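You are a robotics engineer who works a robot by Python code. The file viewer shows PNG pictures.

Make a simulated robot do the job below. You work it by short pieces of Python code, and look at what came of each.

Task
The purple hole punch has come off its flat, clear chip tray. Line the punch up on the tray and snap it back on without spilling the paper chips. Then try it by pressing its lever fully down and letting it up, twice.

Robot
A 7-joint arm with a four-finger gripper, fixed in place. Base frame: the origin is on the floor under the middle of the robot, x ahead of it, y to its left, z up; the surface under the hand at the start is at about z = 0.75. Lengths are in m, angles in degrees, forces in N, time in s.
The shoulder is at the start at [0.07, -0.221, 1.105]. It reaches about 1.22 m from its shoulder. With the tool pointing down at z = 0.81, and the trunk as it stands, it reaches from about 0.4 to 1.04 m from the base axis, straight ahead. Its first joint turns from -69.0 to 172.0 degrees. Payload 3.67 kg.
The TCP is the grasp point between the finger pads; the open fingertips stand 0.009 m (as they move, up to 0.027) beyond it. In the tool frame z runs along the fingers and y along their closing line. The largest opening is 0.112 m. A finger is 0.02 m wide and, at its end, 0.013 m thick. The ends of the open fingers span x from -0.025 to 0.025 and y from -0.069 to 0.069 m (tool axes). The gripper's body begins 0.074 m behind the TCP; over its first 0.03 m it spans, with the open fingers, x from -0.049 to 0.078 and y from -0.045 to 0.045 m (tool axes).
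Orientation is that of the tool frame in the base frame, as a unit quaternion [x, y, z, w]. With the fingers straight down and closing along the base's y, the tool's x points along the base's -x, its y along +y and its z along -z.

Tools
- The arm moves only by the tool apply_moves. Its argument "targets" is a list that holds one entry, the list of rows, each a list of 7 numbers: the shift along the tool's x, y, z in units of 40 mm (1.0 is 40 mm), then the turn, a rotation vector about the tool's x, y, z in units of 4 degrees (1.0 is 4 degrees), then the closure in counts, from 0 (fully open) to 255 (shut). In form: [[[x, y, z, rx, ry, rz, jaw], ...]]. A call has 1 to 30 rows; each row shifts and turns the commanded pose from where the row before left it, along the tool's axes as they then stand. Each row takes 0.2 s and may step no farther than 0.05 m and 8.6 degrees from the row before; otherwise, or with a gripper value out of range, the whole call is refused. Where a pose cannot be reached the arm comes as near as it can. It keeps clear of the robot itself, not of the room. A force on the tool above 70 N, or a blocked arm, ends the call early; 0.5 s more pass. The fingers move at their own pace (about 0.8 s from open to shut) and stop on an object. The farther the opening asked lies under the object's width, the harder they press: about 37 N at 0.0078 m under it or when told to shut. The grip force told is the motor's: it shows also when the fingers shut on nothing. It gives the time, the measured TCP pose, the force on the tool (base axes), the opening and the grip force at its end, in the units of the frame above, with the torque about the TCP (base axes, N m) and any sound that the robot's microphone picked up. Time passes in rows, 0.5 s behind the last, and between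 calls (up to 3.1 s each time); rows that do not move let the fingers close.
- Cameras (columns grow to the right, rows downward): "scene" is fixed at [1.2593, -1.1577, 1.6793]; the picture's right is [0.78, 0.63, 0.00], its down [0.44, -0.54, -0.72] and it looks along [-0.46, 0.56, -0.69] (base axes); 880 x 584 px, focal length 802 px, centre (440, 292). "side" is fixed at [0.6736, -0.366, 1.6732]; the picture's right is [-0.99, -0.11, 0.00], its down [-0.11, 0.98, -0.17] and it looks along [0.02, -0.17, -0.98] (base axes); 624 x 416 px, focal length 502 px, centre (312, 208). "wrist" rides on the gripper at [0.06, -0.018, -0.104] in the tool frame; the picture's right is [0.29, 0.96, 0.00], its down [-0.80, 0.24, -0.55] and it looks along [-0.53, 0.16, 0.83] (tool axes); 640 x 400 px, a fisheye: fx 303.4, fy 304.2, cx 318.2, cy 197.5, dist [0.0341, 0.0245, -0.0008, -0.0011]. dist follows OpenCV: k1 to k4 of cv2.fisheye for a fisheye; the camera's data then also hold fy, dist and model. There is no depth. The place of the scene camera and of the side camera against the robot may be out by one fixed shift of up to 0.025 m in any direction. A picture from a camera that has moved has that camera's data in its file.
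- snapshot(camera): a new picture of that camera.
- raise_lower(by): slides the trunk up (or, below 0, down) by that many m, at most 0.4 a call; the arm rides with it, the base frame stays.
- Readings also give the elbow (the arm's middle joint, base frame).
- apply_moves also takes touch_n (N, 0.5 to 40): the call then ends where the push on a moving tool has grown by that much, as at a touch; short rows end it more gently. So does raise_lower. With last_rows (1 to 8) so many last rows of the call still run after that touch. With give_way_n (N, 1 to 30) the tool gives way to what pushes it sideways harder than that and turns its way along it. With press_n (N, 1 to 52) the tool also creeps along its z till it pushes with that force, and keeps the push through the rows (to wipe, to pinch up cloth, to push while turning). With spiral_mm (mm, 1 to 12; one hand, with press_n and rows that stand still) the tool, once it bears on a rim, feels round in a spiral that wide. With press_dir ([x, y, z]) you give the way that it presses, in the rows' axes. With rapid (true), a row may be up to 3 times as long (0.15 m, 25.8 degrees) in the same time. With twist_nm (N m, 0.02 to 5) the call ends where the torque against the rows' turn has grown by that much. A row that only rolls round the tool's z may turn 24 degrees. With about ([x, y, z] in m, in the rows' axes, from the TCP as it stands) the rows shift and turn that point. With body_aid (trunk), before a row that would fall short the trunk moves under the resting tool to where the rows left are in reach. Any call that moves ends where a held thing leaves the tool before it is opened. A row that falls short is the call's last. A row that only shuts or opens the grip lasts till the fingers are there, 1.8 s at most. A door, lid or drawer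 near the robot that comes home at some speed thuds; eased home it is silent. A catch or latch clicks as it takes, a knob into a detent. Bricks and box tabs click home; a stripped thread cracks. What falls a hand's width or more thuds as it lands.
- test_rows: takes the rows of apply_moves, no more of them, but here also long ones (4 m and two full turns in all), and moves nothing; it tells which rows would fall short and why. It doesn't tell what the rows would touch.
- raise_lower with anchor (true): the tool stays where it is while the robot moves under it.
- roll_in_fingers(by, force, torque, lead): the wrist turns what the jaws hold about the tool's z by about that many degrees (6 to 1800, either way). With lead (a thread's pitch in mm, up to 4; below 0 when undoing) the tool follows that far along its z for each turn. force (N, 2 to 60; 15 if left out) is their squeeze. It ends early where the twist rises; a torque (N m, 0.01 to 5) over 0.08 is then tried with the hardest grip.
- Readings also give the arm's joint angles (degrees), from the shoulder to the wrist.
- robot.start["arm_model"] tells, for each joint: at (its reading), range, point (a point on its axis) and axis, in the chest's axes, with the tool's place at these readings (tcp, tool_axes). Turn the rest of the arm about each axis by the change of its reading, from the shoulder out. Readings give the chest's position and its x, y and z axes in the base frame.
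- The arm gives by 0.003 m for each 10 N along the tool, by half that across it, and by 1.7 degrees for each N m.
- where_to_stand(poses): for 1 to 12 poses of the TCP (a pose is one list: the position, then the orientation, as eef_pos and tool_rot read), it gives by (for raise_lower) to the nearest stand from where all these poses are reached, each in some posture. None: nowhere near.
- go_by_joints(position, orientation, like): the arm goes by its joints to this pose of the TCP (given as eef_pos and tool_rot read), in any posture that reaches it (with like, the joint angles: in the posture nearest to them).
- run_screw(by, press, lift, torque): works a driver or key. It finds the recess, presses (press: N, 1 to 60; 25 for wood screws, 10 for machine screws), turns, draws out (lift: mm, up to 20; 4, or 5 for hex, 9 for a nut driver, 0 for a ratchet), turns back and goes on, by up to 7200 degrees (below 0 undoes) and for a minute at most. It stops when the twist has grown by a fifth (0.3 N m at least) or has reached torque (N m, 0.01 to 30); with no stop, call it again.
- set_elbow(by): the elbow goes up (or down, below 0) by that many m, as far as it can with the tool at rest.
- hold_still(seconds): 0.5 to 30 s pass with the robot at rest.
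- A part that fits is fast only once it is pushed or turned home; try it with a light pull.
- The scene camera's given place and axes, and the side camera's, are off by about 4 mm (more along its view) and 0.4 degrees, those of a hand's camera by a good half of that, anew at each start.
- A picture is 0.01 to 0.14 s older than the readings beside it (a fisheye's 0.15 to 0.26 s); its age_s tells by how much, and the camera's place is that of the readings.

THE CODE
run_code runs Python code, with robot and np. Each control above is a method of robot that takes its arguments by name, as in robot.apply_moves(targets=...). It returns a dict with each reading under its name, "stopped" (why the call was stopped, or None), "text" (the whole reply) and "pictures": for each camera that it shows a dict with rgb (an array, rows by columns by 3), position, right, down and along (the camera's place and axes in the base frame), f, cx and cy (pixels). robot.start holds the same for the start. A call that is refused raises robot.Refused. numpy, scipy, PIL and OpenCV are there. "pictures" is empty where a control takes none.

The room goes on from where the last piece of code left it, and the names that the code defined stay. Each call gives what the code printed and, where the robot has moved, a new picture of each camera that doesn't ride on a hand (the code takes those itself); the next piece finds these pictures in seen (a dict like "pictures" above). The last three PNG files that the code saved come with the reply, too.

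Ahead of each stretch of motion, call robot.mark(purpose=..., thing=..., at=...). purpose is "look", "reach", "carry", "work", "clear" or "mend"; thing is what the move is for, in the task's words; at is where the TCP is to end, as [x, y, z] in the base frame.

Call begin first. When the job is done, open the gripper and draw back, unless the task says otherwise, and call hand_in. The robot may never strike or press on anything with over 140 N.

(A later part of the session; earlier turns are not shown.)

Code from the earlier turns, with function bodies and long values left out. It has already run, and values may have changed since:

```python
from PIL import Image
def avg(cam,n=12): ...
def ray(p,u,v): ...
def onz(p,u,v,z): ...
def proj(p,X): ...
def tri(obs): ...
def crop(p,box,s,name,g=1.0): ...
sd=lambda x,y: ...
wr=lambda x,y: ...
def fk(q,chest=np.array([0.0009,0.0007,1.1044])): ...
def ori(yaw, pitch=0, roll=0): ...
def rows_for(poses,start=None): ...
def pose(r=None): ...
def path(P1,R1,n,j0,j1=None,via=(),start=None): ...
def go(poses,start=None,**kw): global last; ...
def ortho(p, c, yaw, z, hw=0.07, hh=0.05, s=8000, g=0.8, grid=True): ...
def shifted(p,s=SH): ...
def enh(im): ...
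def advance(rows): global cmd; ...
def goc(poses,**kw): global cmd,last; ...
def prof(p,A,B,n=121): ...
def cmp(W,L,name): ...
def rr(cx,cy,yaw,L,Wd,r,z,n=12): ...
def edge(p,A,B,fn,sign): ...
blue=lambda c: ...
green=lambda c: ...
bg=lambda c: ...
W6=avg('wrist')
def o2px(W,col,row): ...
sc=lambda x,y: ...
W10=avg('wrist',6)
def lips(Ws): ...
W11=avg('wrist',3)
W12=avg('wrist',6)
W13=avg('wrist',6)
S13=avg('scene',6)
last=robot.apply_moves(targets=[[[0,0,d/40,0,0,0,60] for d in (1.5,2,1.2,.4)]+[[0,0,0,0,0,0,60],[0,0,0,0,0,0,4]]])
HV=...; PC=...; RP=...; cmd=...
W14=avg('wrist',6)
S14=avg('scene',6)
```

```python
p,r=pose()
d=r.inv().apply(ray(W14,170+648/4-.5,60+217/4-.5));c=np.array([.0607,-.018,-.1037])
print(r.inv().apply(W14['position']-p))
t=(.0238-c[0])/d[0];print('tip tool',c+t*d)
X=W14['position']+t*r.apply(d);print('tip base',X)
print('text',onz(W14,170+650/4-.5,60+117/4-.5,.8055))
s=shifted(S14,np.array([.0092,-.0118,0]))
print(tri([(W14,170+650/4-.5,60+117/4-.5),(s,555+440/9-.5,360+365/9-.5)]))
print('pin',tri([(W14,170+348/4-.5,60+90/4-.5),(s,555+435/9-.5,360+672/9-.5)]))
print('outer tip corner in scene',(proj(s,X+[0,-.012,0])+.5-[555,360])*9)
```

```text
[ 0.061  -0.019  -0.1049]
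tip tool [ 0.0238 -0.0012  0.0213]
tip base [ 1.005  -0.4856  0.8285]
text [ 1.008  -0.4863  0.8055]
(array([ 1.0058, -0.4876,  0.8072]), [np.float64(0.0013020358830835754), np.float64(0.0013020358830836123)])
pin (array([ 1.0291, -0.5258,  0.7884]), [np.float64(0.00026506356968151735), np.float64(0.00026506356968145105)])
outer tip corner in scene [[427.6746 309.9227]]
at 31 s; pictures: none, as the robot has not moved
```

```python
K0=HV+[.001,0,-.021]
def arcp(d,k=.8):
    e=min(26,max(0,d-3));return K0+[-k*(np.sqrt(41.2**2-(26-e)**2)-31.96)/1000,0,-d/1000]
robot.mark(purpose='work',thing='lever of the hole punch',at=arcp(28).tolist())
ps=[(HV+[.0003,0,-.004],RP,255),(HV+[.0007,0,-.009],RP,255),(K0+[0,0,.007],RP,255),(K0+[0,0,.003],RP,255)]+[(arcp(d),RP,255) for d in (1,5,9,13,17,21,25,28)]
goc(ps,touch_n=30)
W15=avg('wrist',4);L15=last;S15=avg('scene',4)
crop(W15,(170,20,490,250),4,'a.png',.8)
crop(S15,(555,360,675,470),9,'b.png',.7)
```

```text
t: 34.0
eef_pos: [1.0118, -0.4838, 0.8166]
tool_rot: [0.0, 0.982, -0.001, 0.19]
contact_force: [-0.3, 0.0, 16.1]
torque: [0.01, 0.26, 0.04]
grip_width: 0.0002
finger_force: 29.2
joint angles: [112.5, 8.6, -19.6, 59.7, 34.3, -36.0, -37.7]
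elbow: [0.5559, -0.3094, 1.2672]
joints allow a turn about the tool's z of: [220.0, -180.0]
trunk travel left (down, up): [-0.553, 0.287]
chest position: [-0.0015, 0.0002, 1.1068]
chest axes: [[1.0, 0.0, 0.0012], [0.0, 1.0, -0.0003], [-0.0012, 0.0003, 1.0]]
heard: thud
at 34 s; pictures: scene, side, a.png, b.png
```

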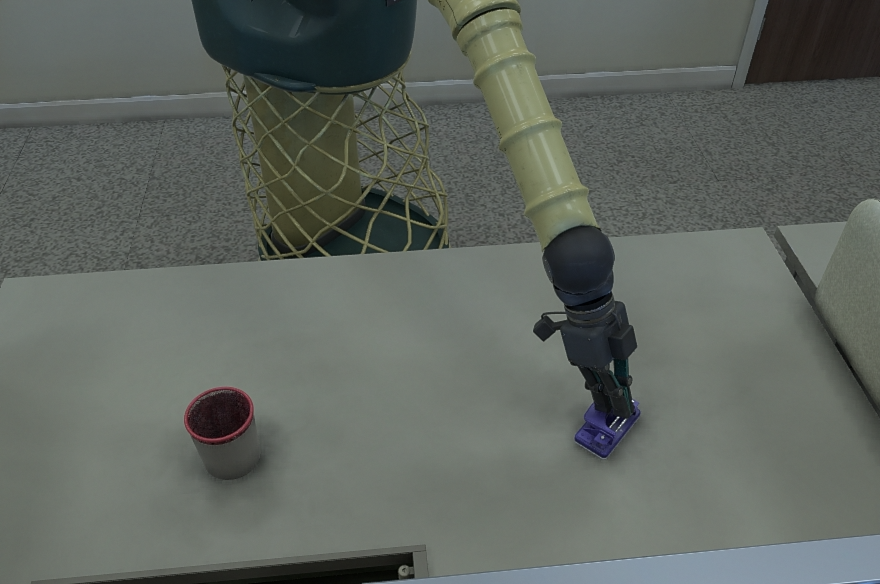

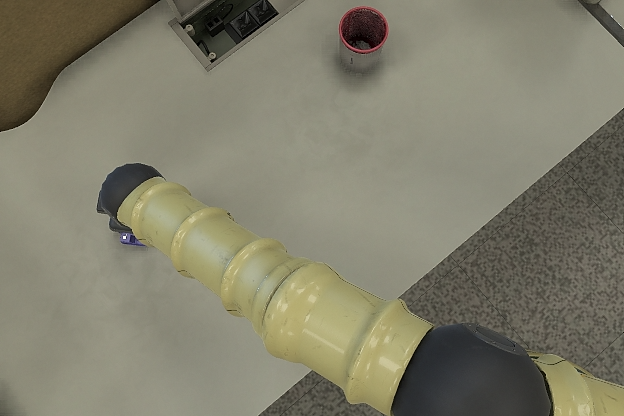

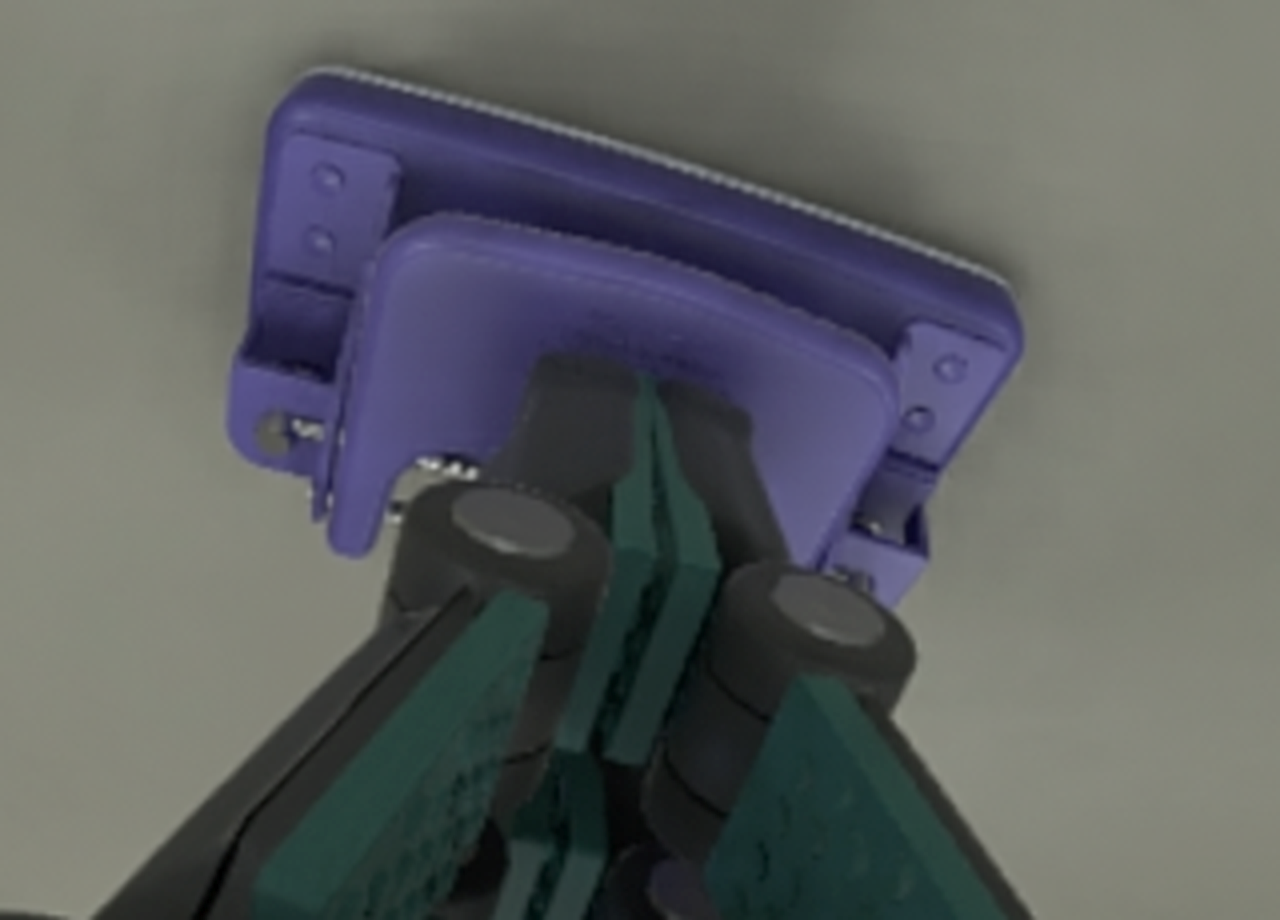

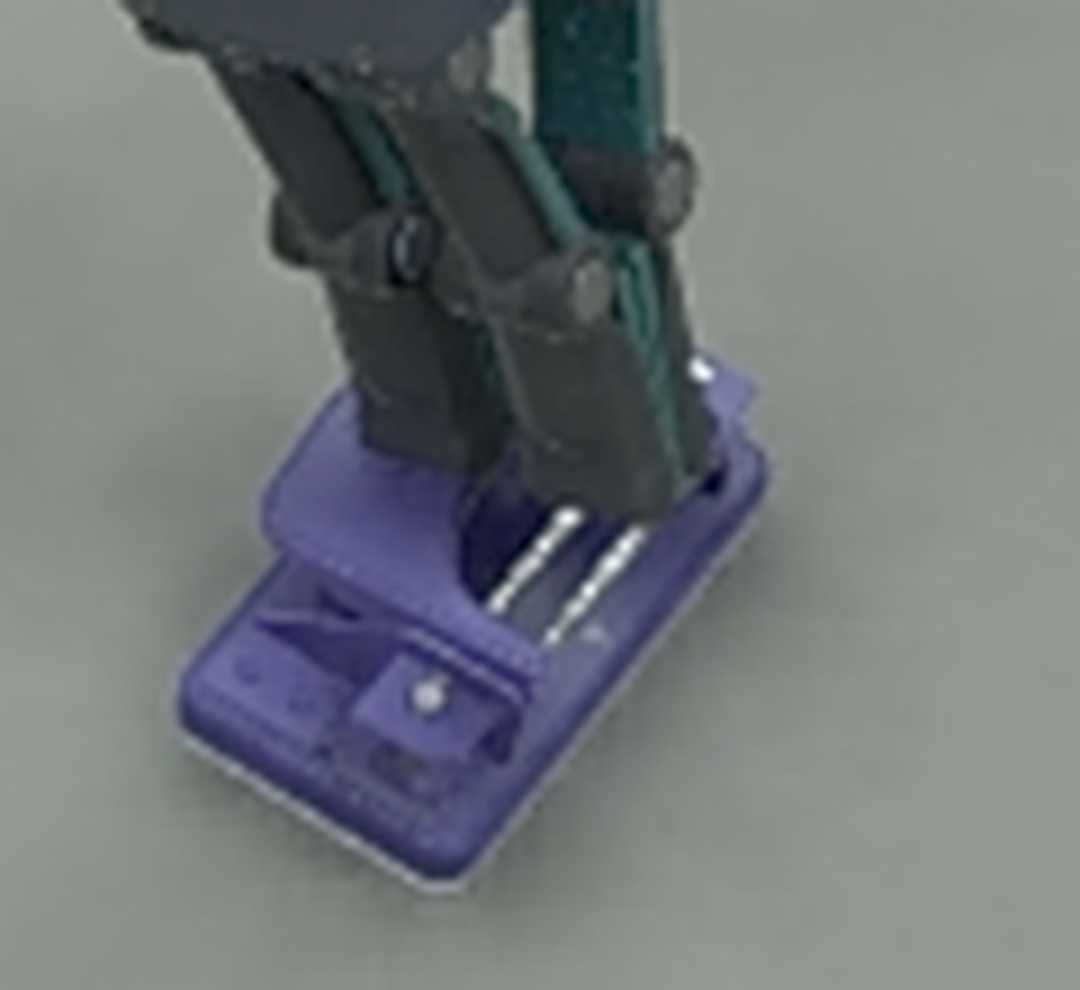

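```python
robot.mark(purpose='work',thing='lever of the hole punch',at=[1.012,-.484,.816])
goc([(arcp(d),RP,255) for d in (30.5,33,35)],touch_n=20)
W16=avg('wrist',4);L16=last;S16=avg('scene',4)
crop(W16,(170,20,490,250),4,'a.png',.8)
crop(S16,(555,360,675,470),9,'b.png',.7)
```

```text
t: 34.9
eef_pos: [1.0118, -0.4837, 0.8165]
tool_rot: [0.0, 0.982, -0.002, 0.19]
contact_force: [-0.9, -0.1, 26.3]
torque: [-0.01, 0.39, -0.01]
grip_width: 0.0002
finger_force: 29.2
joint angles: [112.3, 8.5, -19.6, 59.5, 34.2, -36.0, -37.6]
elbow: [0.5539, -0.312, 1.269]
joints allow a turn about the tool's z of: [220.0, -180.0]
trunk travel left (down, up): [-0.553, 0.287]
chest position: [-0.0012, 0.0016, 1.1053]
chest axes: [[1.0, -0.0001, 0.0021], [0.0001, 1.0, -0.0007], [-0.0021, 0.0007, 1.0]]
at 35 s; pictures: scene, side, a.png, b.png
```

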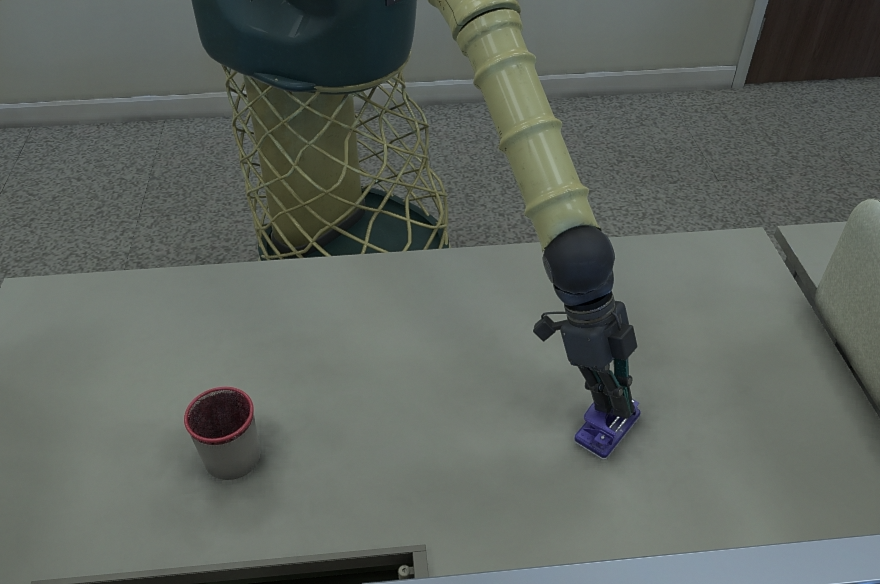

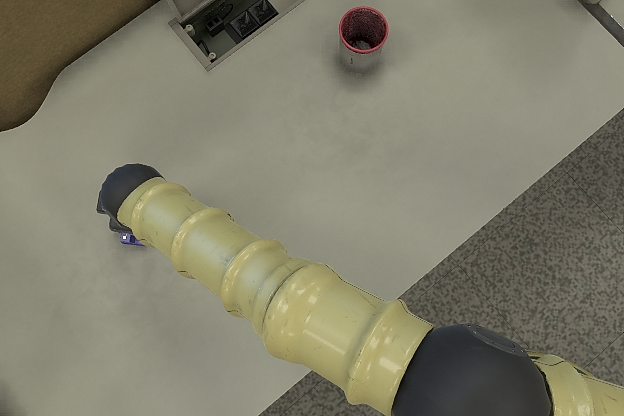

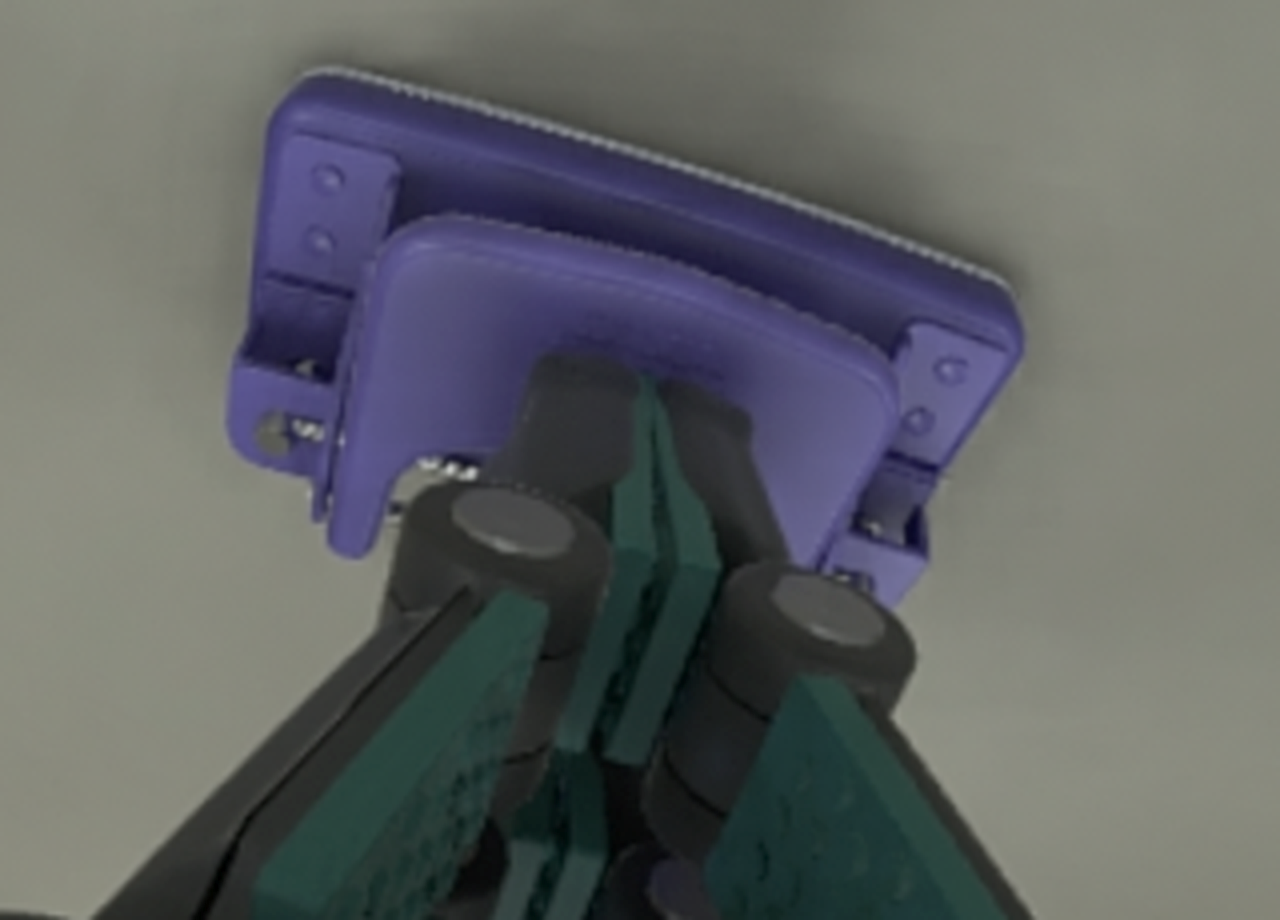

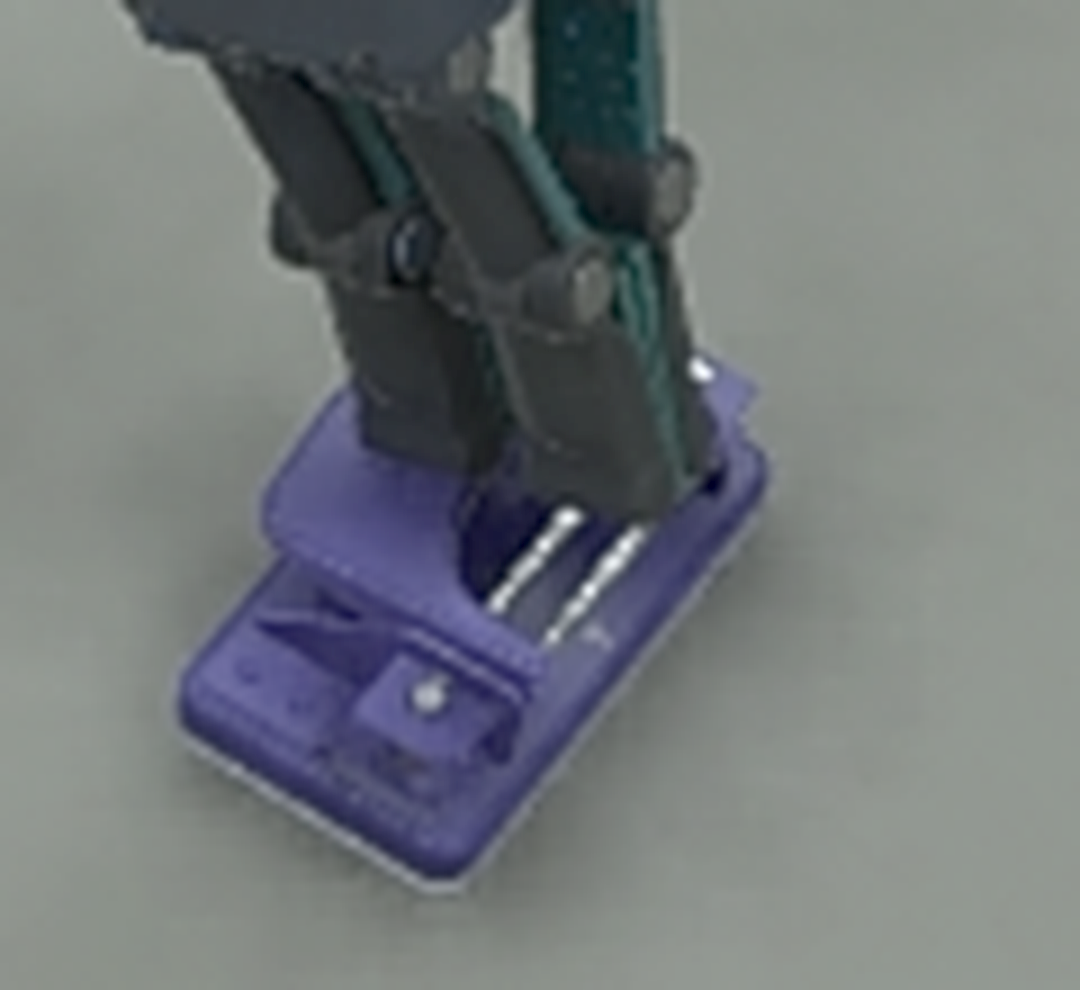

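```python
def upp(d): return arcp(d)+[np.interp(d,[-8,-2,12,25],[0,.0018,.0018,0]),0,0]
robot.mark(purpose='work',thing='lever of the hole punch',at=upp(-8).tolist())
goc([(upp(d),RP,255) for d in (30,24,19,14,9,4,-1,-5,-8)])
W17=avg('wrist',4);L17=last;S17=avg('scene',4)
crop(W17,(170,20,490,250),4,'a.png',.8)
crop(S17,(555,360,675,470),9,'b.png',.7)
```

```text
t: 37.2
eef_pos: [1.0206, -0.4837, 0.8426]
tool_rot: [0.0, 0.982, -0.001, 0.19]
contact_force: [-0.1, 0.7, 0.2]
torque: [-0.05, 0.0, 0.01]
grip_width: 0.0002
finger_force: 30.4
joint angles: [114.0, 8.3, -20.1, 58.9, 33.2, -38.0, -36.4]
elbow: [0.5512, -0.3078, 1.2839]
joints allow a turn about the tool's z of: [220.0, -180.0]
trunk travel left (down, up): [-0.553, 0.287]
chest position: [-0.0, -0.0018, 1.1039]
chest axes: [[1.0, 0.0, -0.0005], [0.0, 1.0, 0.0007], [0.0005, -0.0007, 1.0]]
at 37 s; pictures: scene, side, a.png, b.png
```

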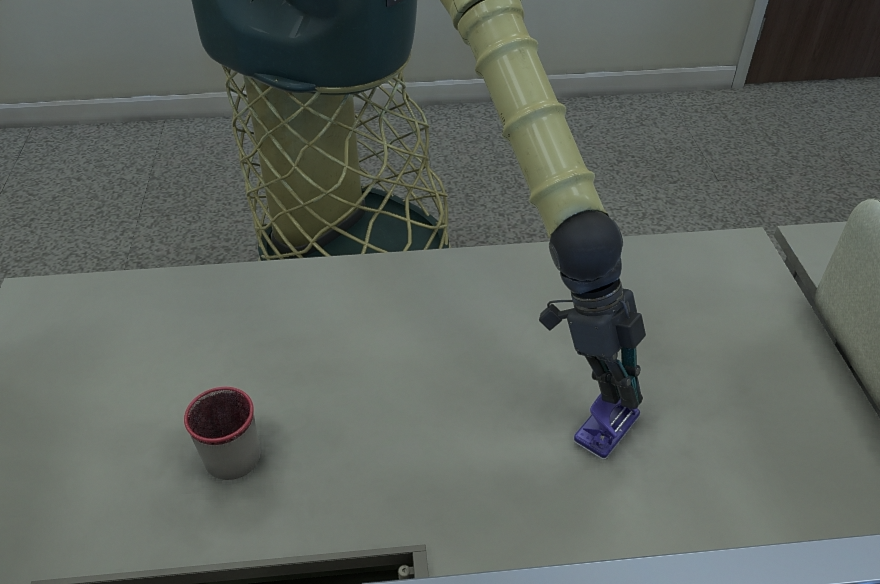

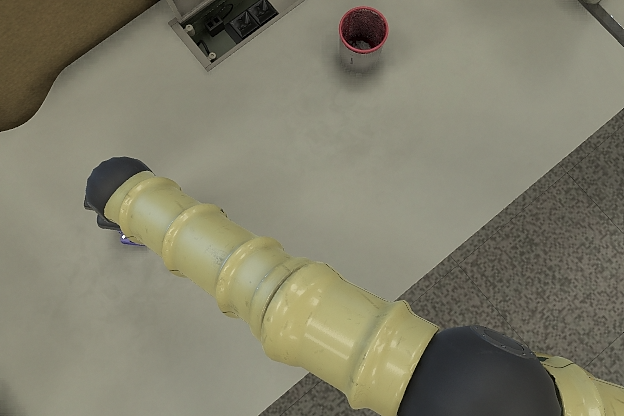

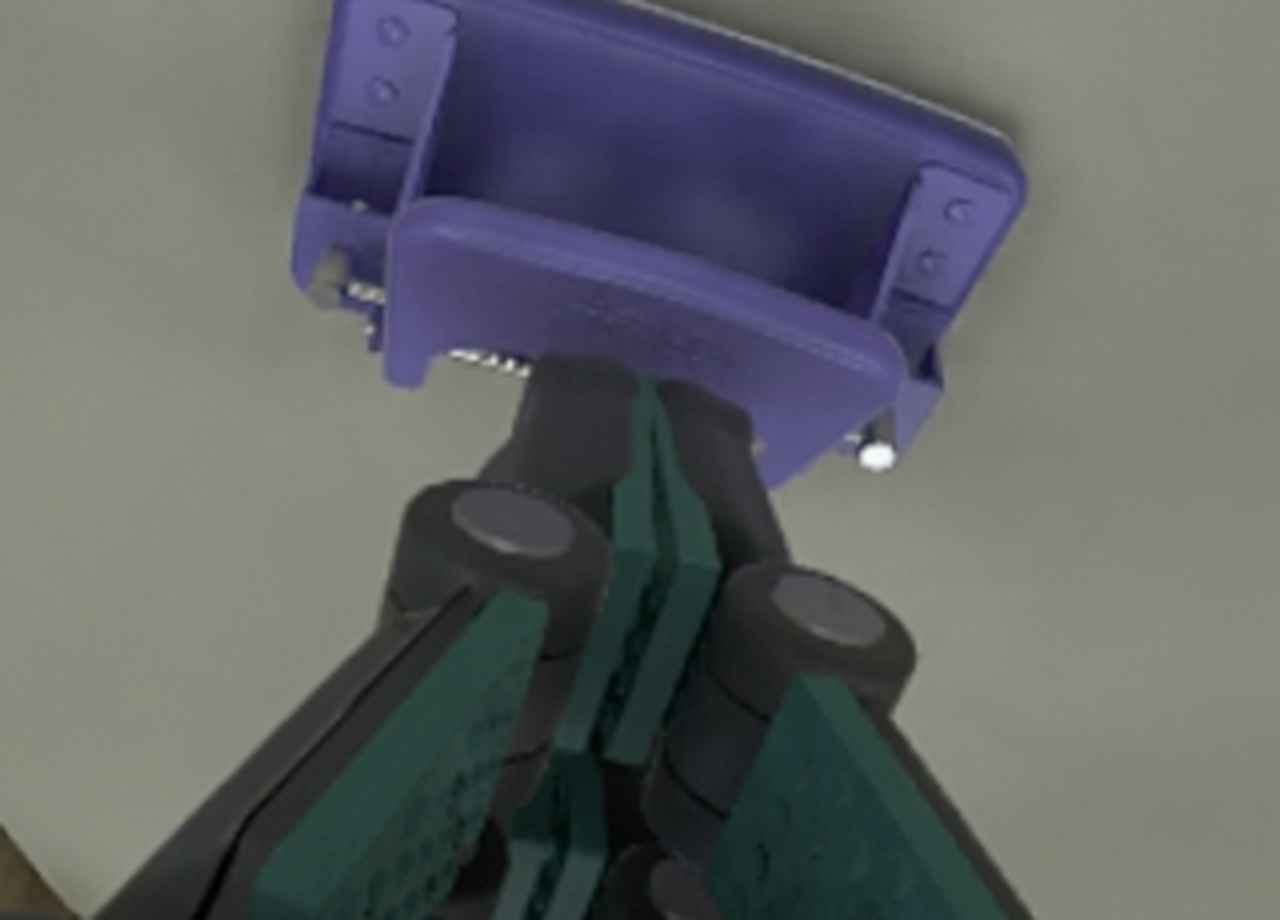

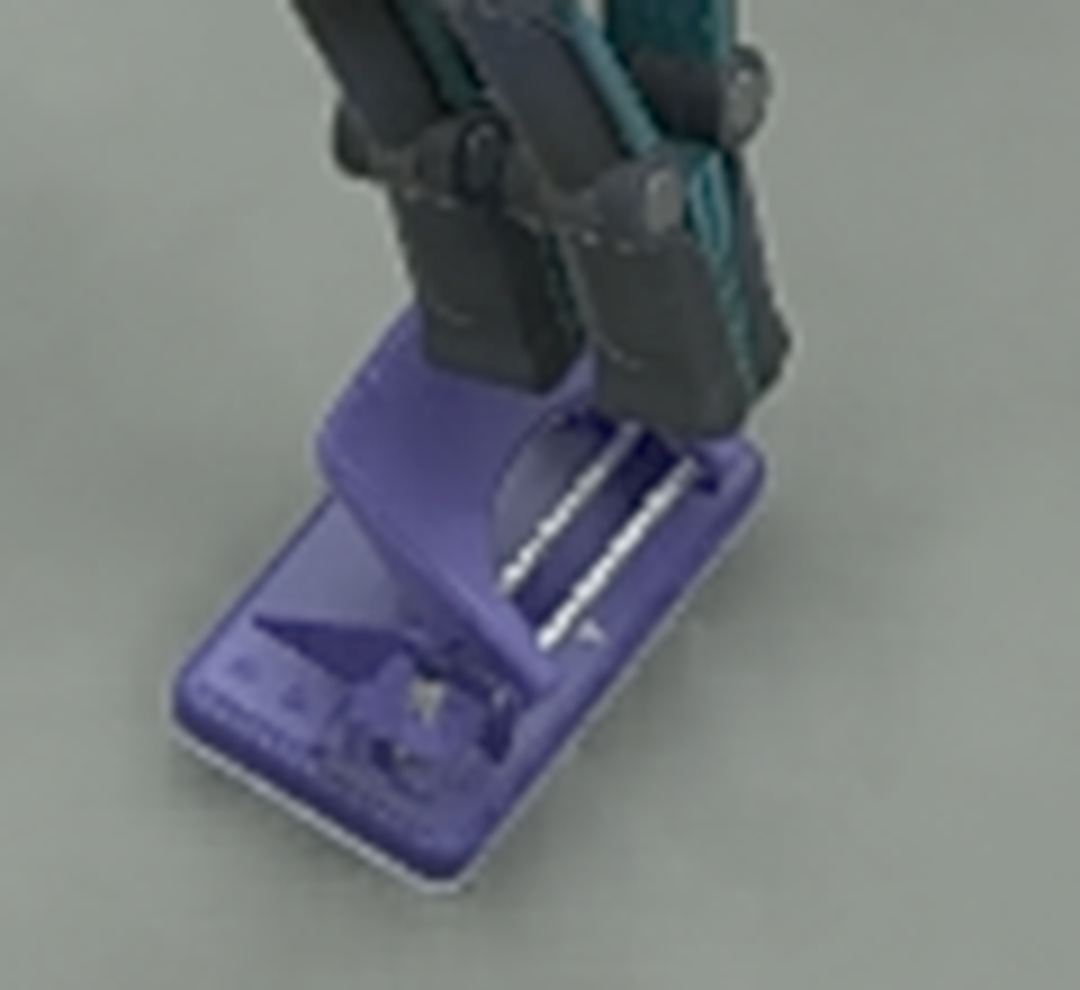

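```python
K0=K0+[-.001,0,0]
robot.mark(purpose='work',thing='lever of the hole punch',at=[1.011,-.484,.8165])
goc([(arcp(d),RP,255) for d in (-4,1,5,9,13,17,21,25,29,32)],touch_n=32)
W18=avg('wrist',4);L18=last;S18=avg('scene',4)
crop(W18,(170,20,490,250),4,'a.png',.8)
crop(S18,(555,360,675,470),9,'b.png',.7)
```

```text
t: 39.4
eef_pos: [1.0126, -0.4845, 0.8172]
tool_rot: [-0.002, 0.981, -0.004, 0.191]
contact_force: [2.3, -1.3, 21.5]
torque: [-0.03, 0.27, 0.05]
grip_width: 0.0002
finger_force: 29.8
joint angles: [112.5, 8.4, -19.7, 59.9, 34.5, -35.7, -38.0]
elbow: [0.5585, -0.3108, 1.27]
joints allow a turn about the tool's z of: [220.0, -180.0]
trunk travel left (down, up): [-0.553, 0.287]
chest position: [-0.0004, -0.0005, 1.1054]
chest axes: [[1.0, 0.0, 0.0015], [0.0, 1.0, -0.0004], [-0.0015, 0.0004, 1.0]]
heard: thud
at 39 s; pictures: scene, side, a.png, b.png
```

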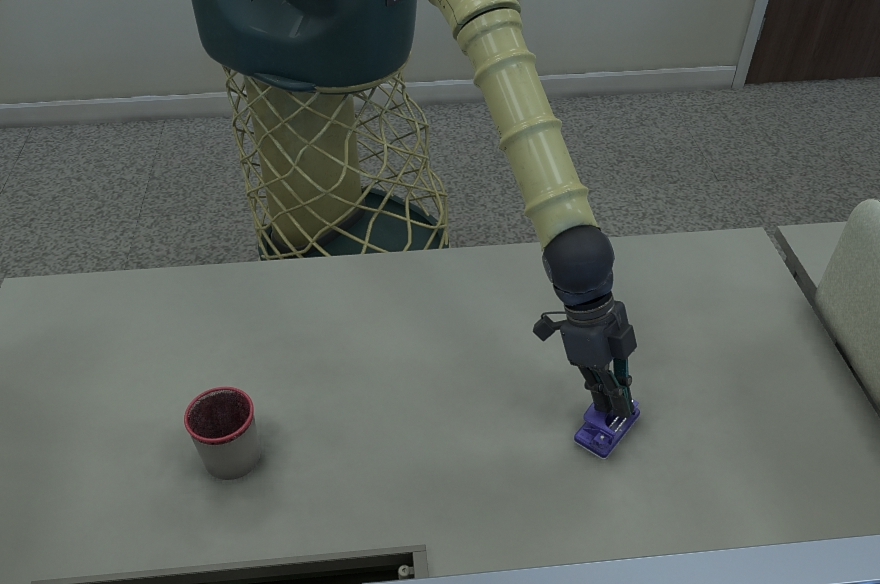

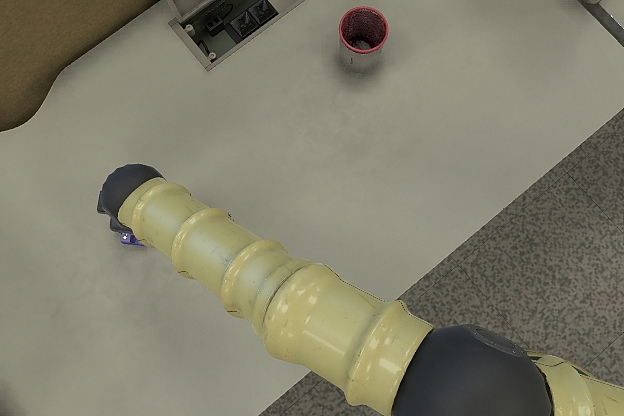

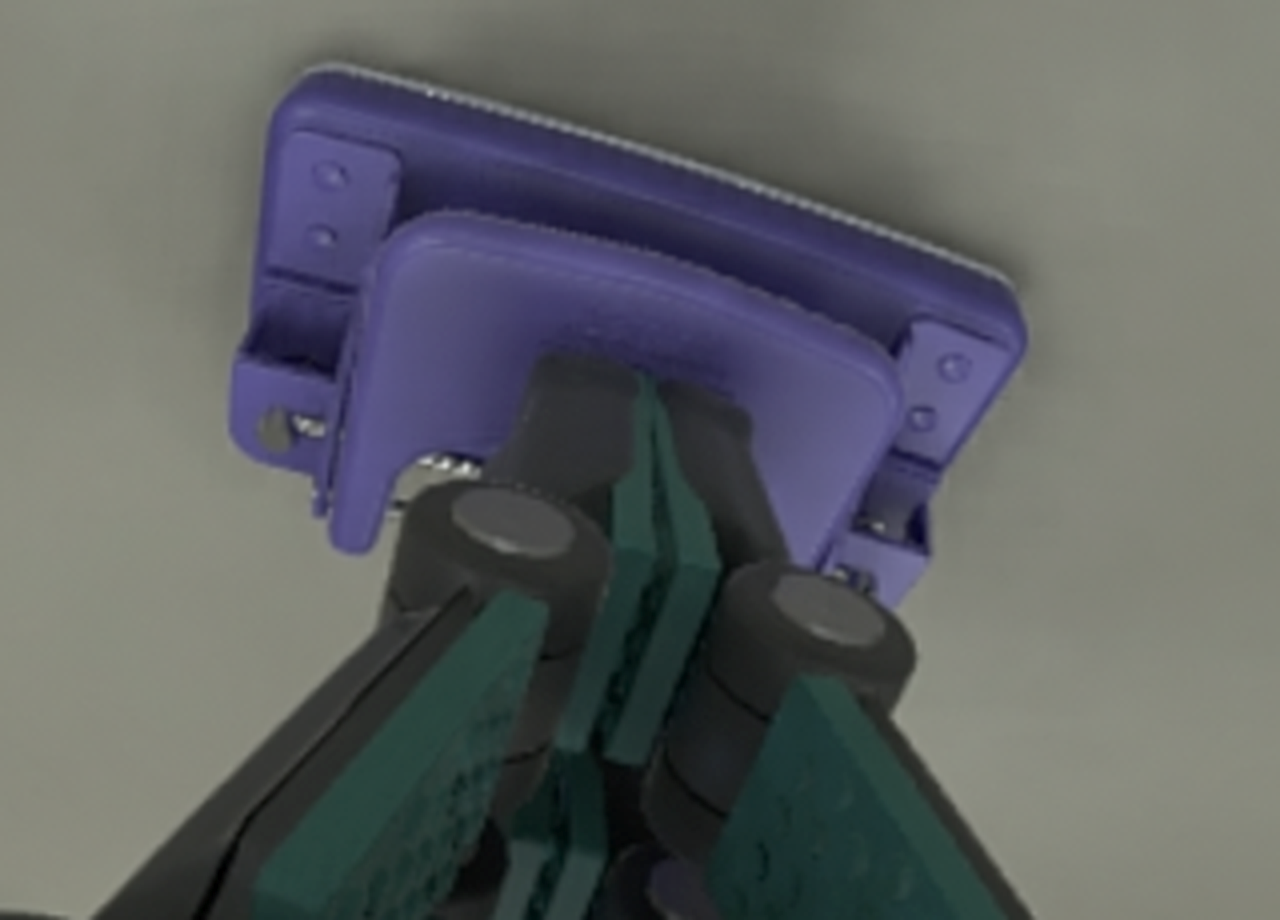

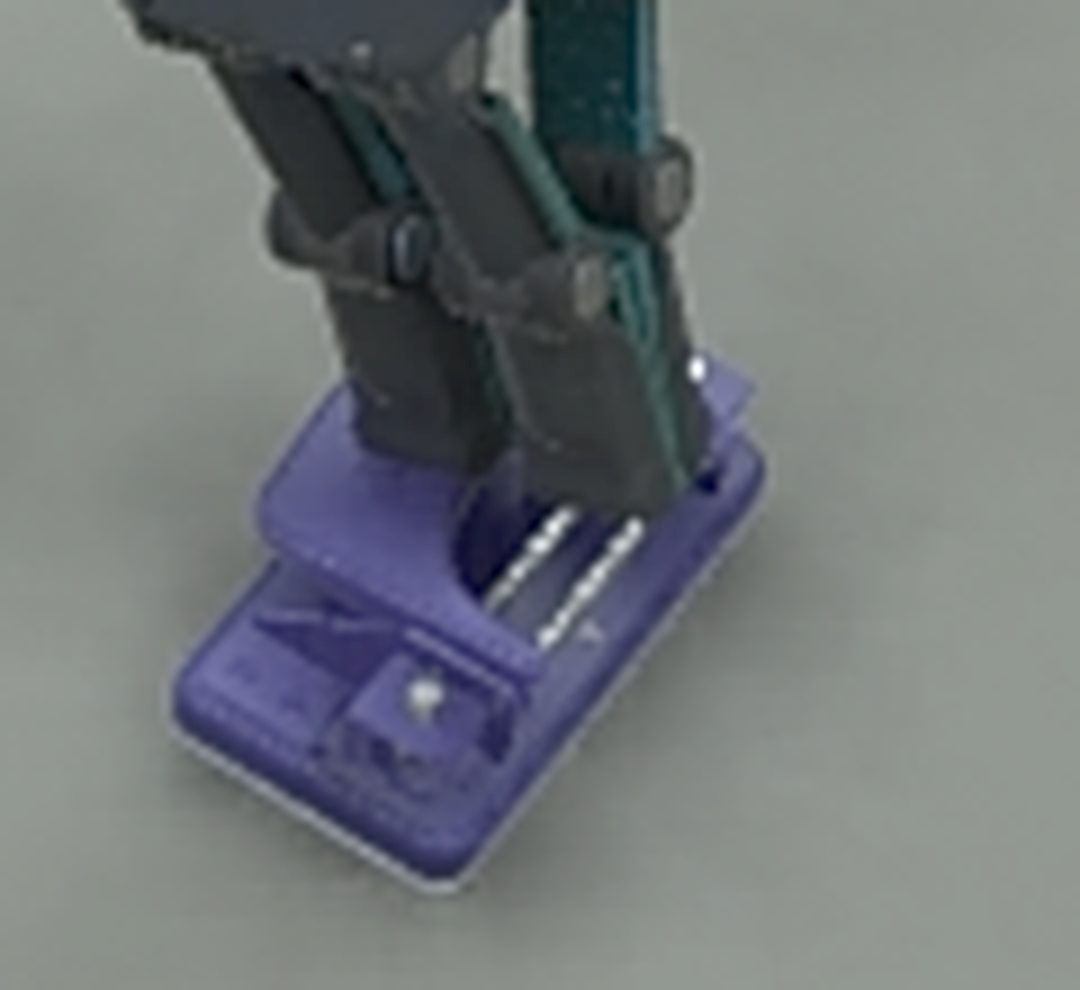

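```python
def upp(d): return arcp(d)+[np.interp(d,[-8,-2,12,26],[.002,.003,.003,0]),0,0]
robot.mark(purpose='work',thing='lever of the hole punch',at=upp(-10).tolist())
goc([(upp(d),RP,255) for d in (28,24,19,14,9,4,-2,-10)])
END=np.array([.92,-.47,.97])
robot.mark(purpose='clear',thing='purple hole punch',at=END.tolist())
ps=path(END,RP,10,255,0,via=[cmd[0]+[0,0,.08]],start=cmd)
ps=[(p,r,j) for (p,r,_),j in zip(ps,[255,255,230,190,140,90,40,0,0,0])]
goc(ps)
W19=avg('wrist',6);S19=avg('scene',8)
crop(W19,(0,0,640,400),2,'a.png',.8)
crop(S19,(535,355,685,485),8,'b.png',.7)
```

```text
t: 41.5
eef_pos: [1.0216, -0.4826, 0.847]
tool_rot: [-0.001, 0.982, -0.001, 0.191]
contact_force: [0.2, 0.2, 0.8]
torque: [0.0, -0.03, 0.02]
grip_width: 0.0002
finger_force: 29.8
joint angles: [114.0, 8.1, -20.5, 58.7, 33.4, -38.4, -36.3]
elbow: [0.5542, -0.3102, 1.2807]
joints allow a turn about the tool's z of: [220.0, -180.0]
trunk travel left (down, up): [-0.553, 0.287]
chest position: [-0.0001, -0.0004, 1.1046]
chest axes: [[1.0, 0.0, -0.0004], [0.0, 1.0, 0.0005], [0.0004, -0.0005, 1.0]]
t: 43.9
eef_pos: [0.9208, -0.4694, 0.9694]
tool_rot: [-0.001, 0.982, -0.001, 0.191]
contact_force: [0.1, 0.0, -0.2]
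torque: [-0.02, -0.01, 0.0]
grip_width: 0.1118
finger_force: 0.0
joint angles: [132.9, 5.4, -21.8, 81.1, 32.7, -35.3, -40.7]
elbow: [0.4695, -0.2834, 1.43]
joints allow a turn about the tool's z of: [230.0, -190.0]
trunk travel left (down, up): [-0.553, 0.287]
chest position: [-0.0001, -0.0005, 1.1045]
chest axes: [[1.0, 0.0, -0.0004], [0.0, 1.0, 0.0005], [0.0004, -0.0005, 1.0]]
at 44 s; pictures: scene, side, a.png, b.png
```

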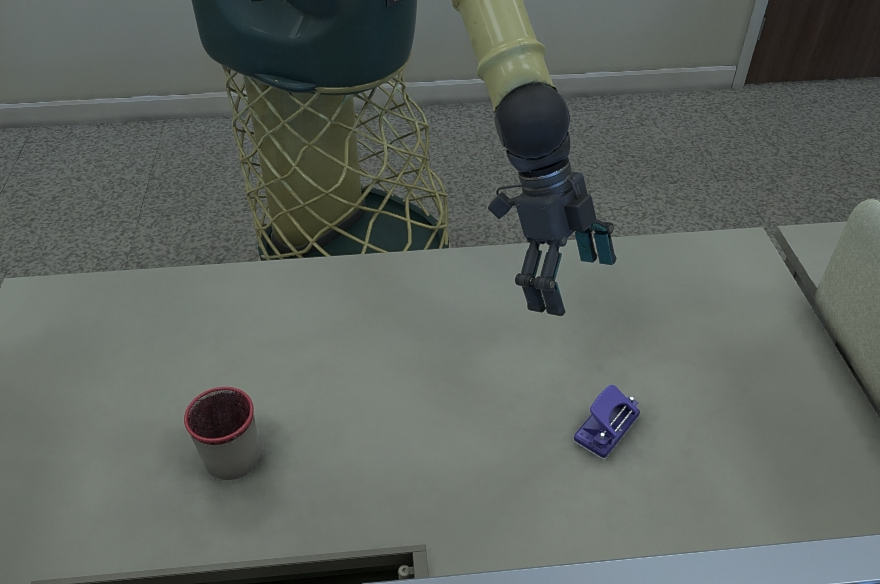

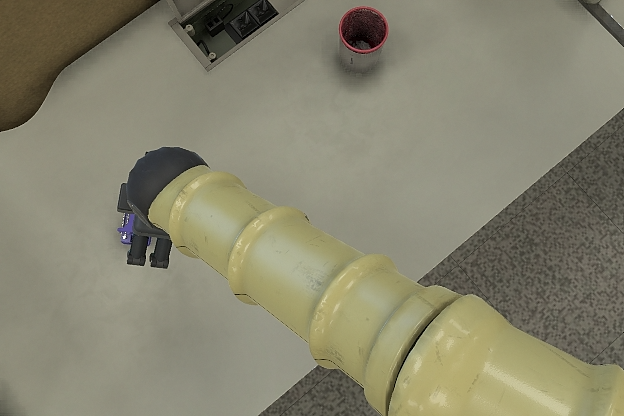

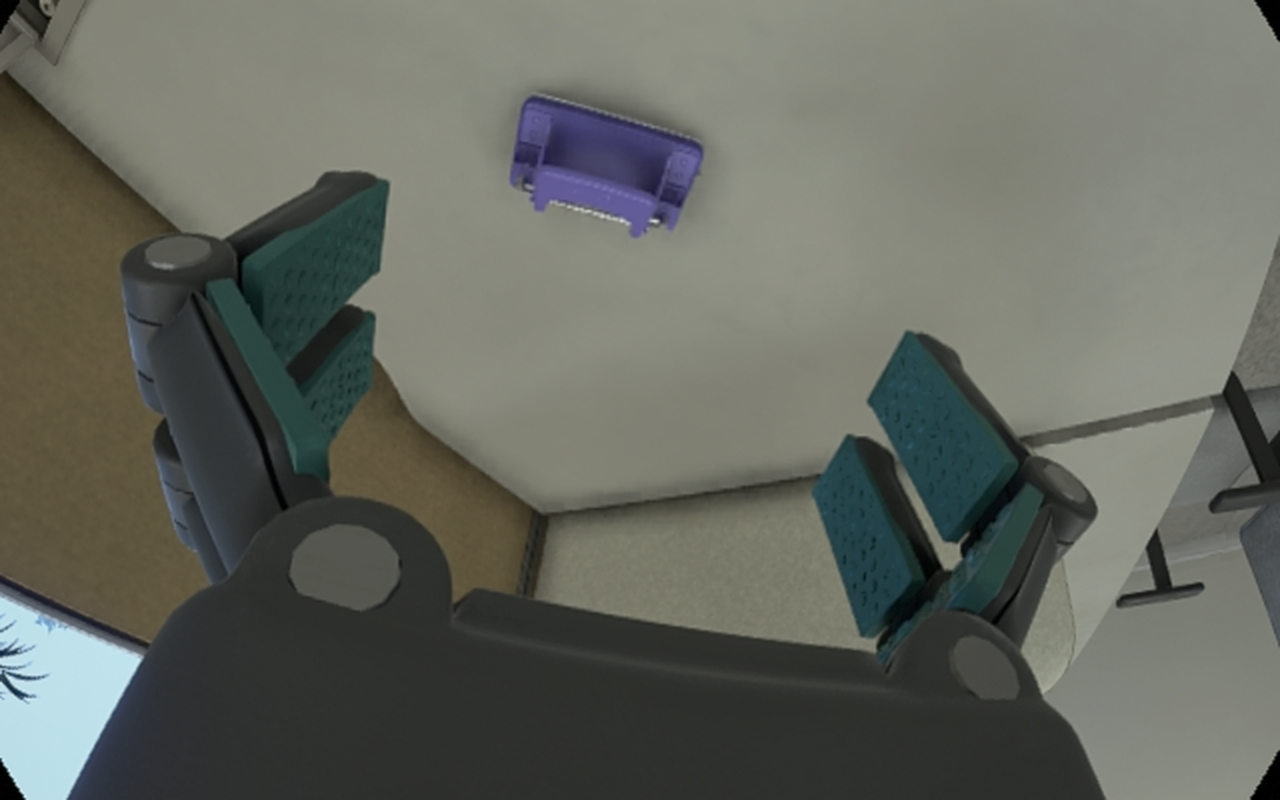

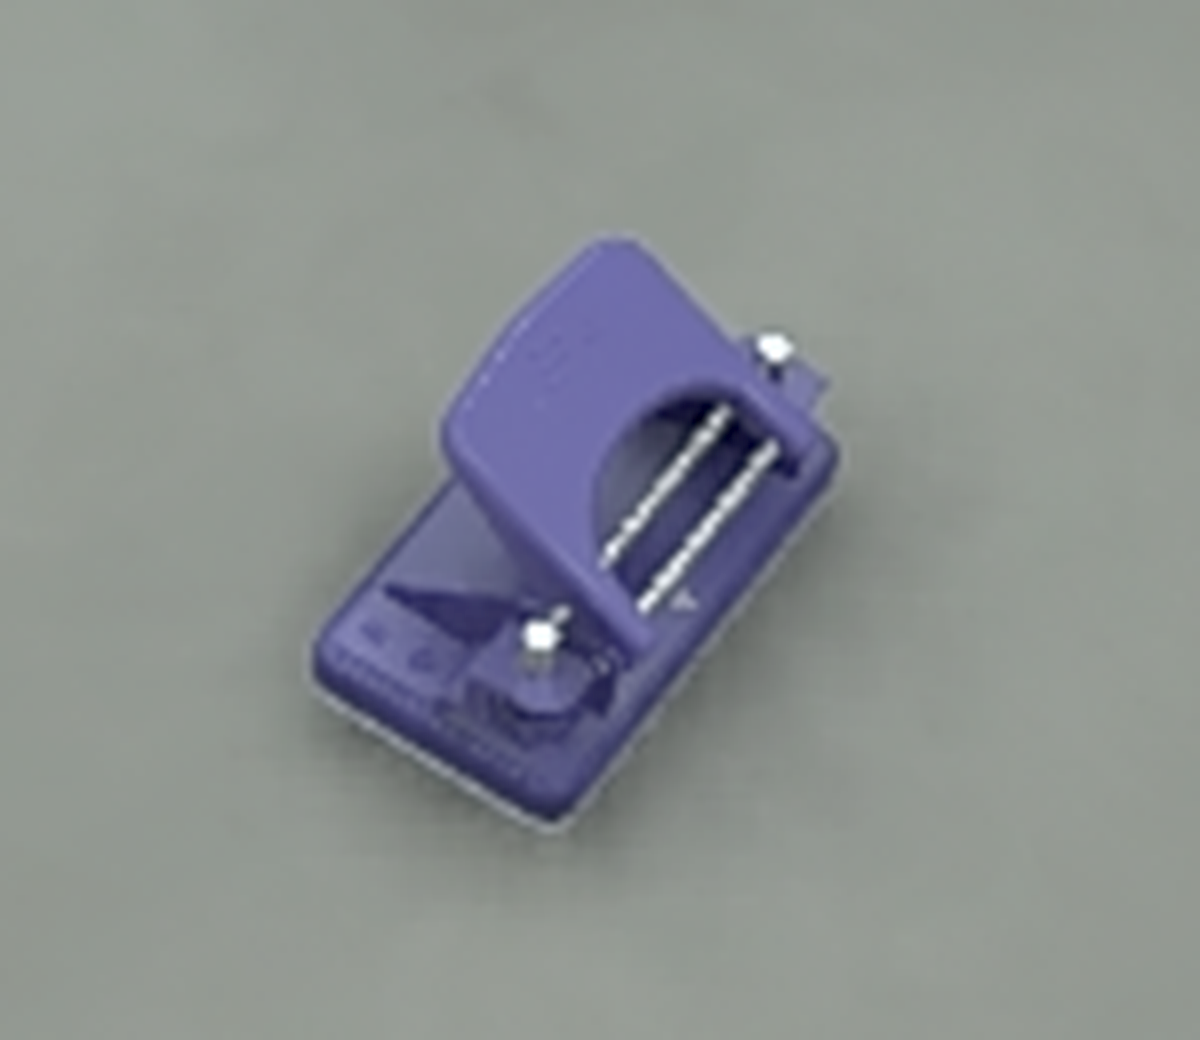

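Request:
hand_in()

```text
Handed in.
```

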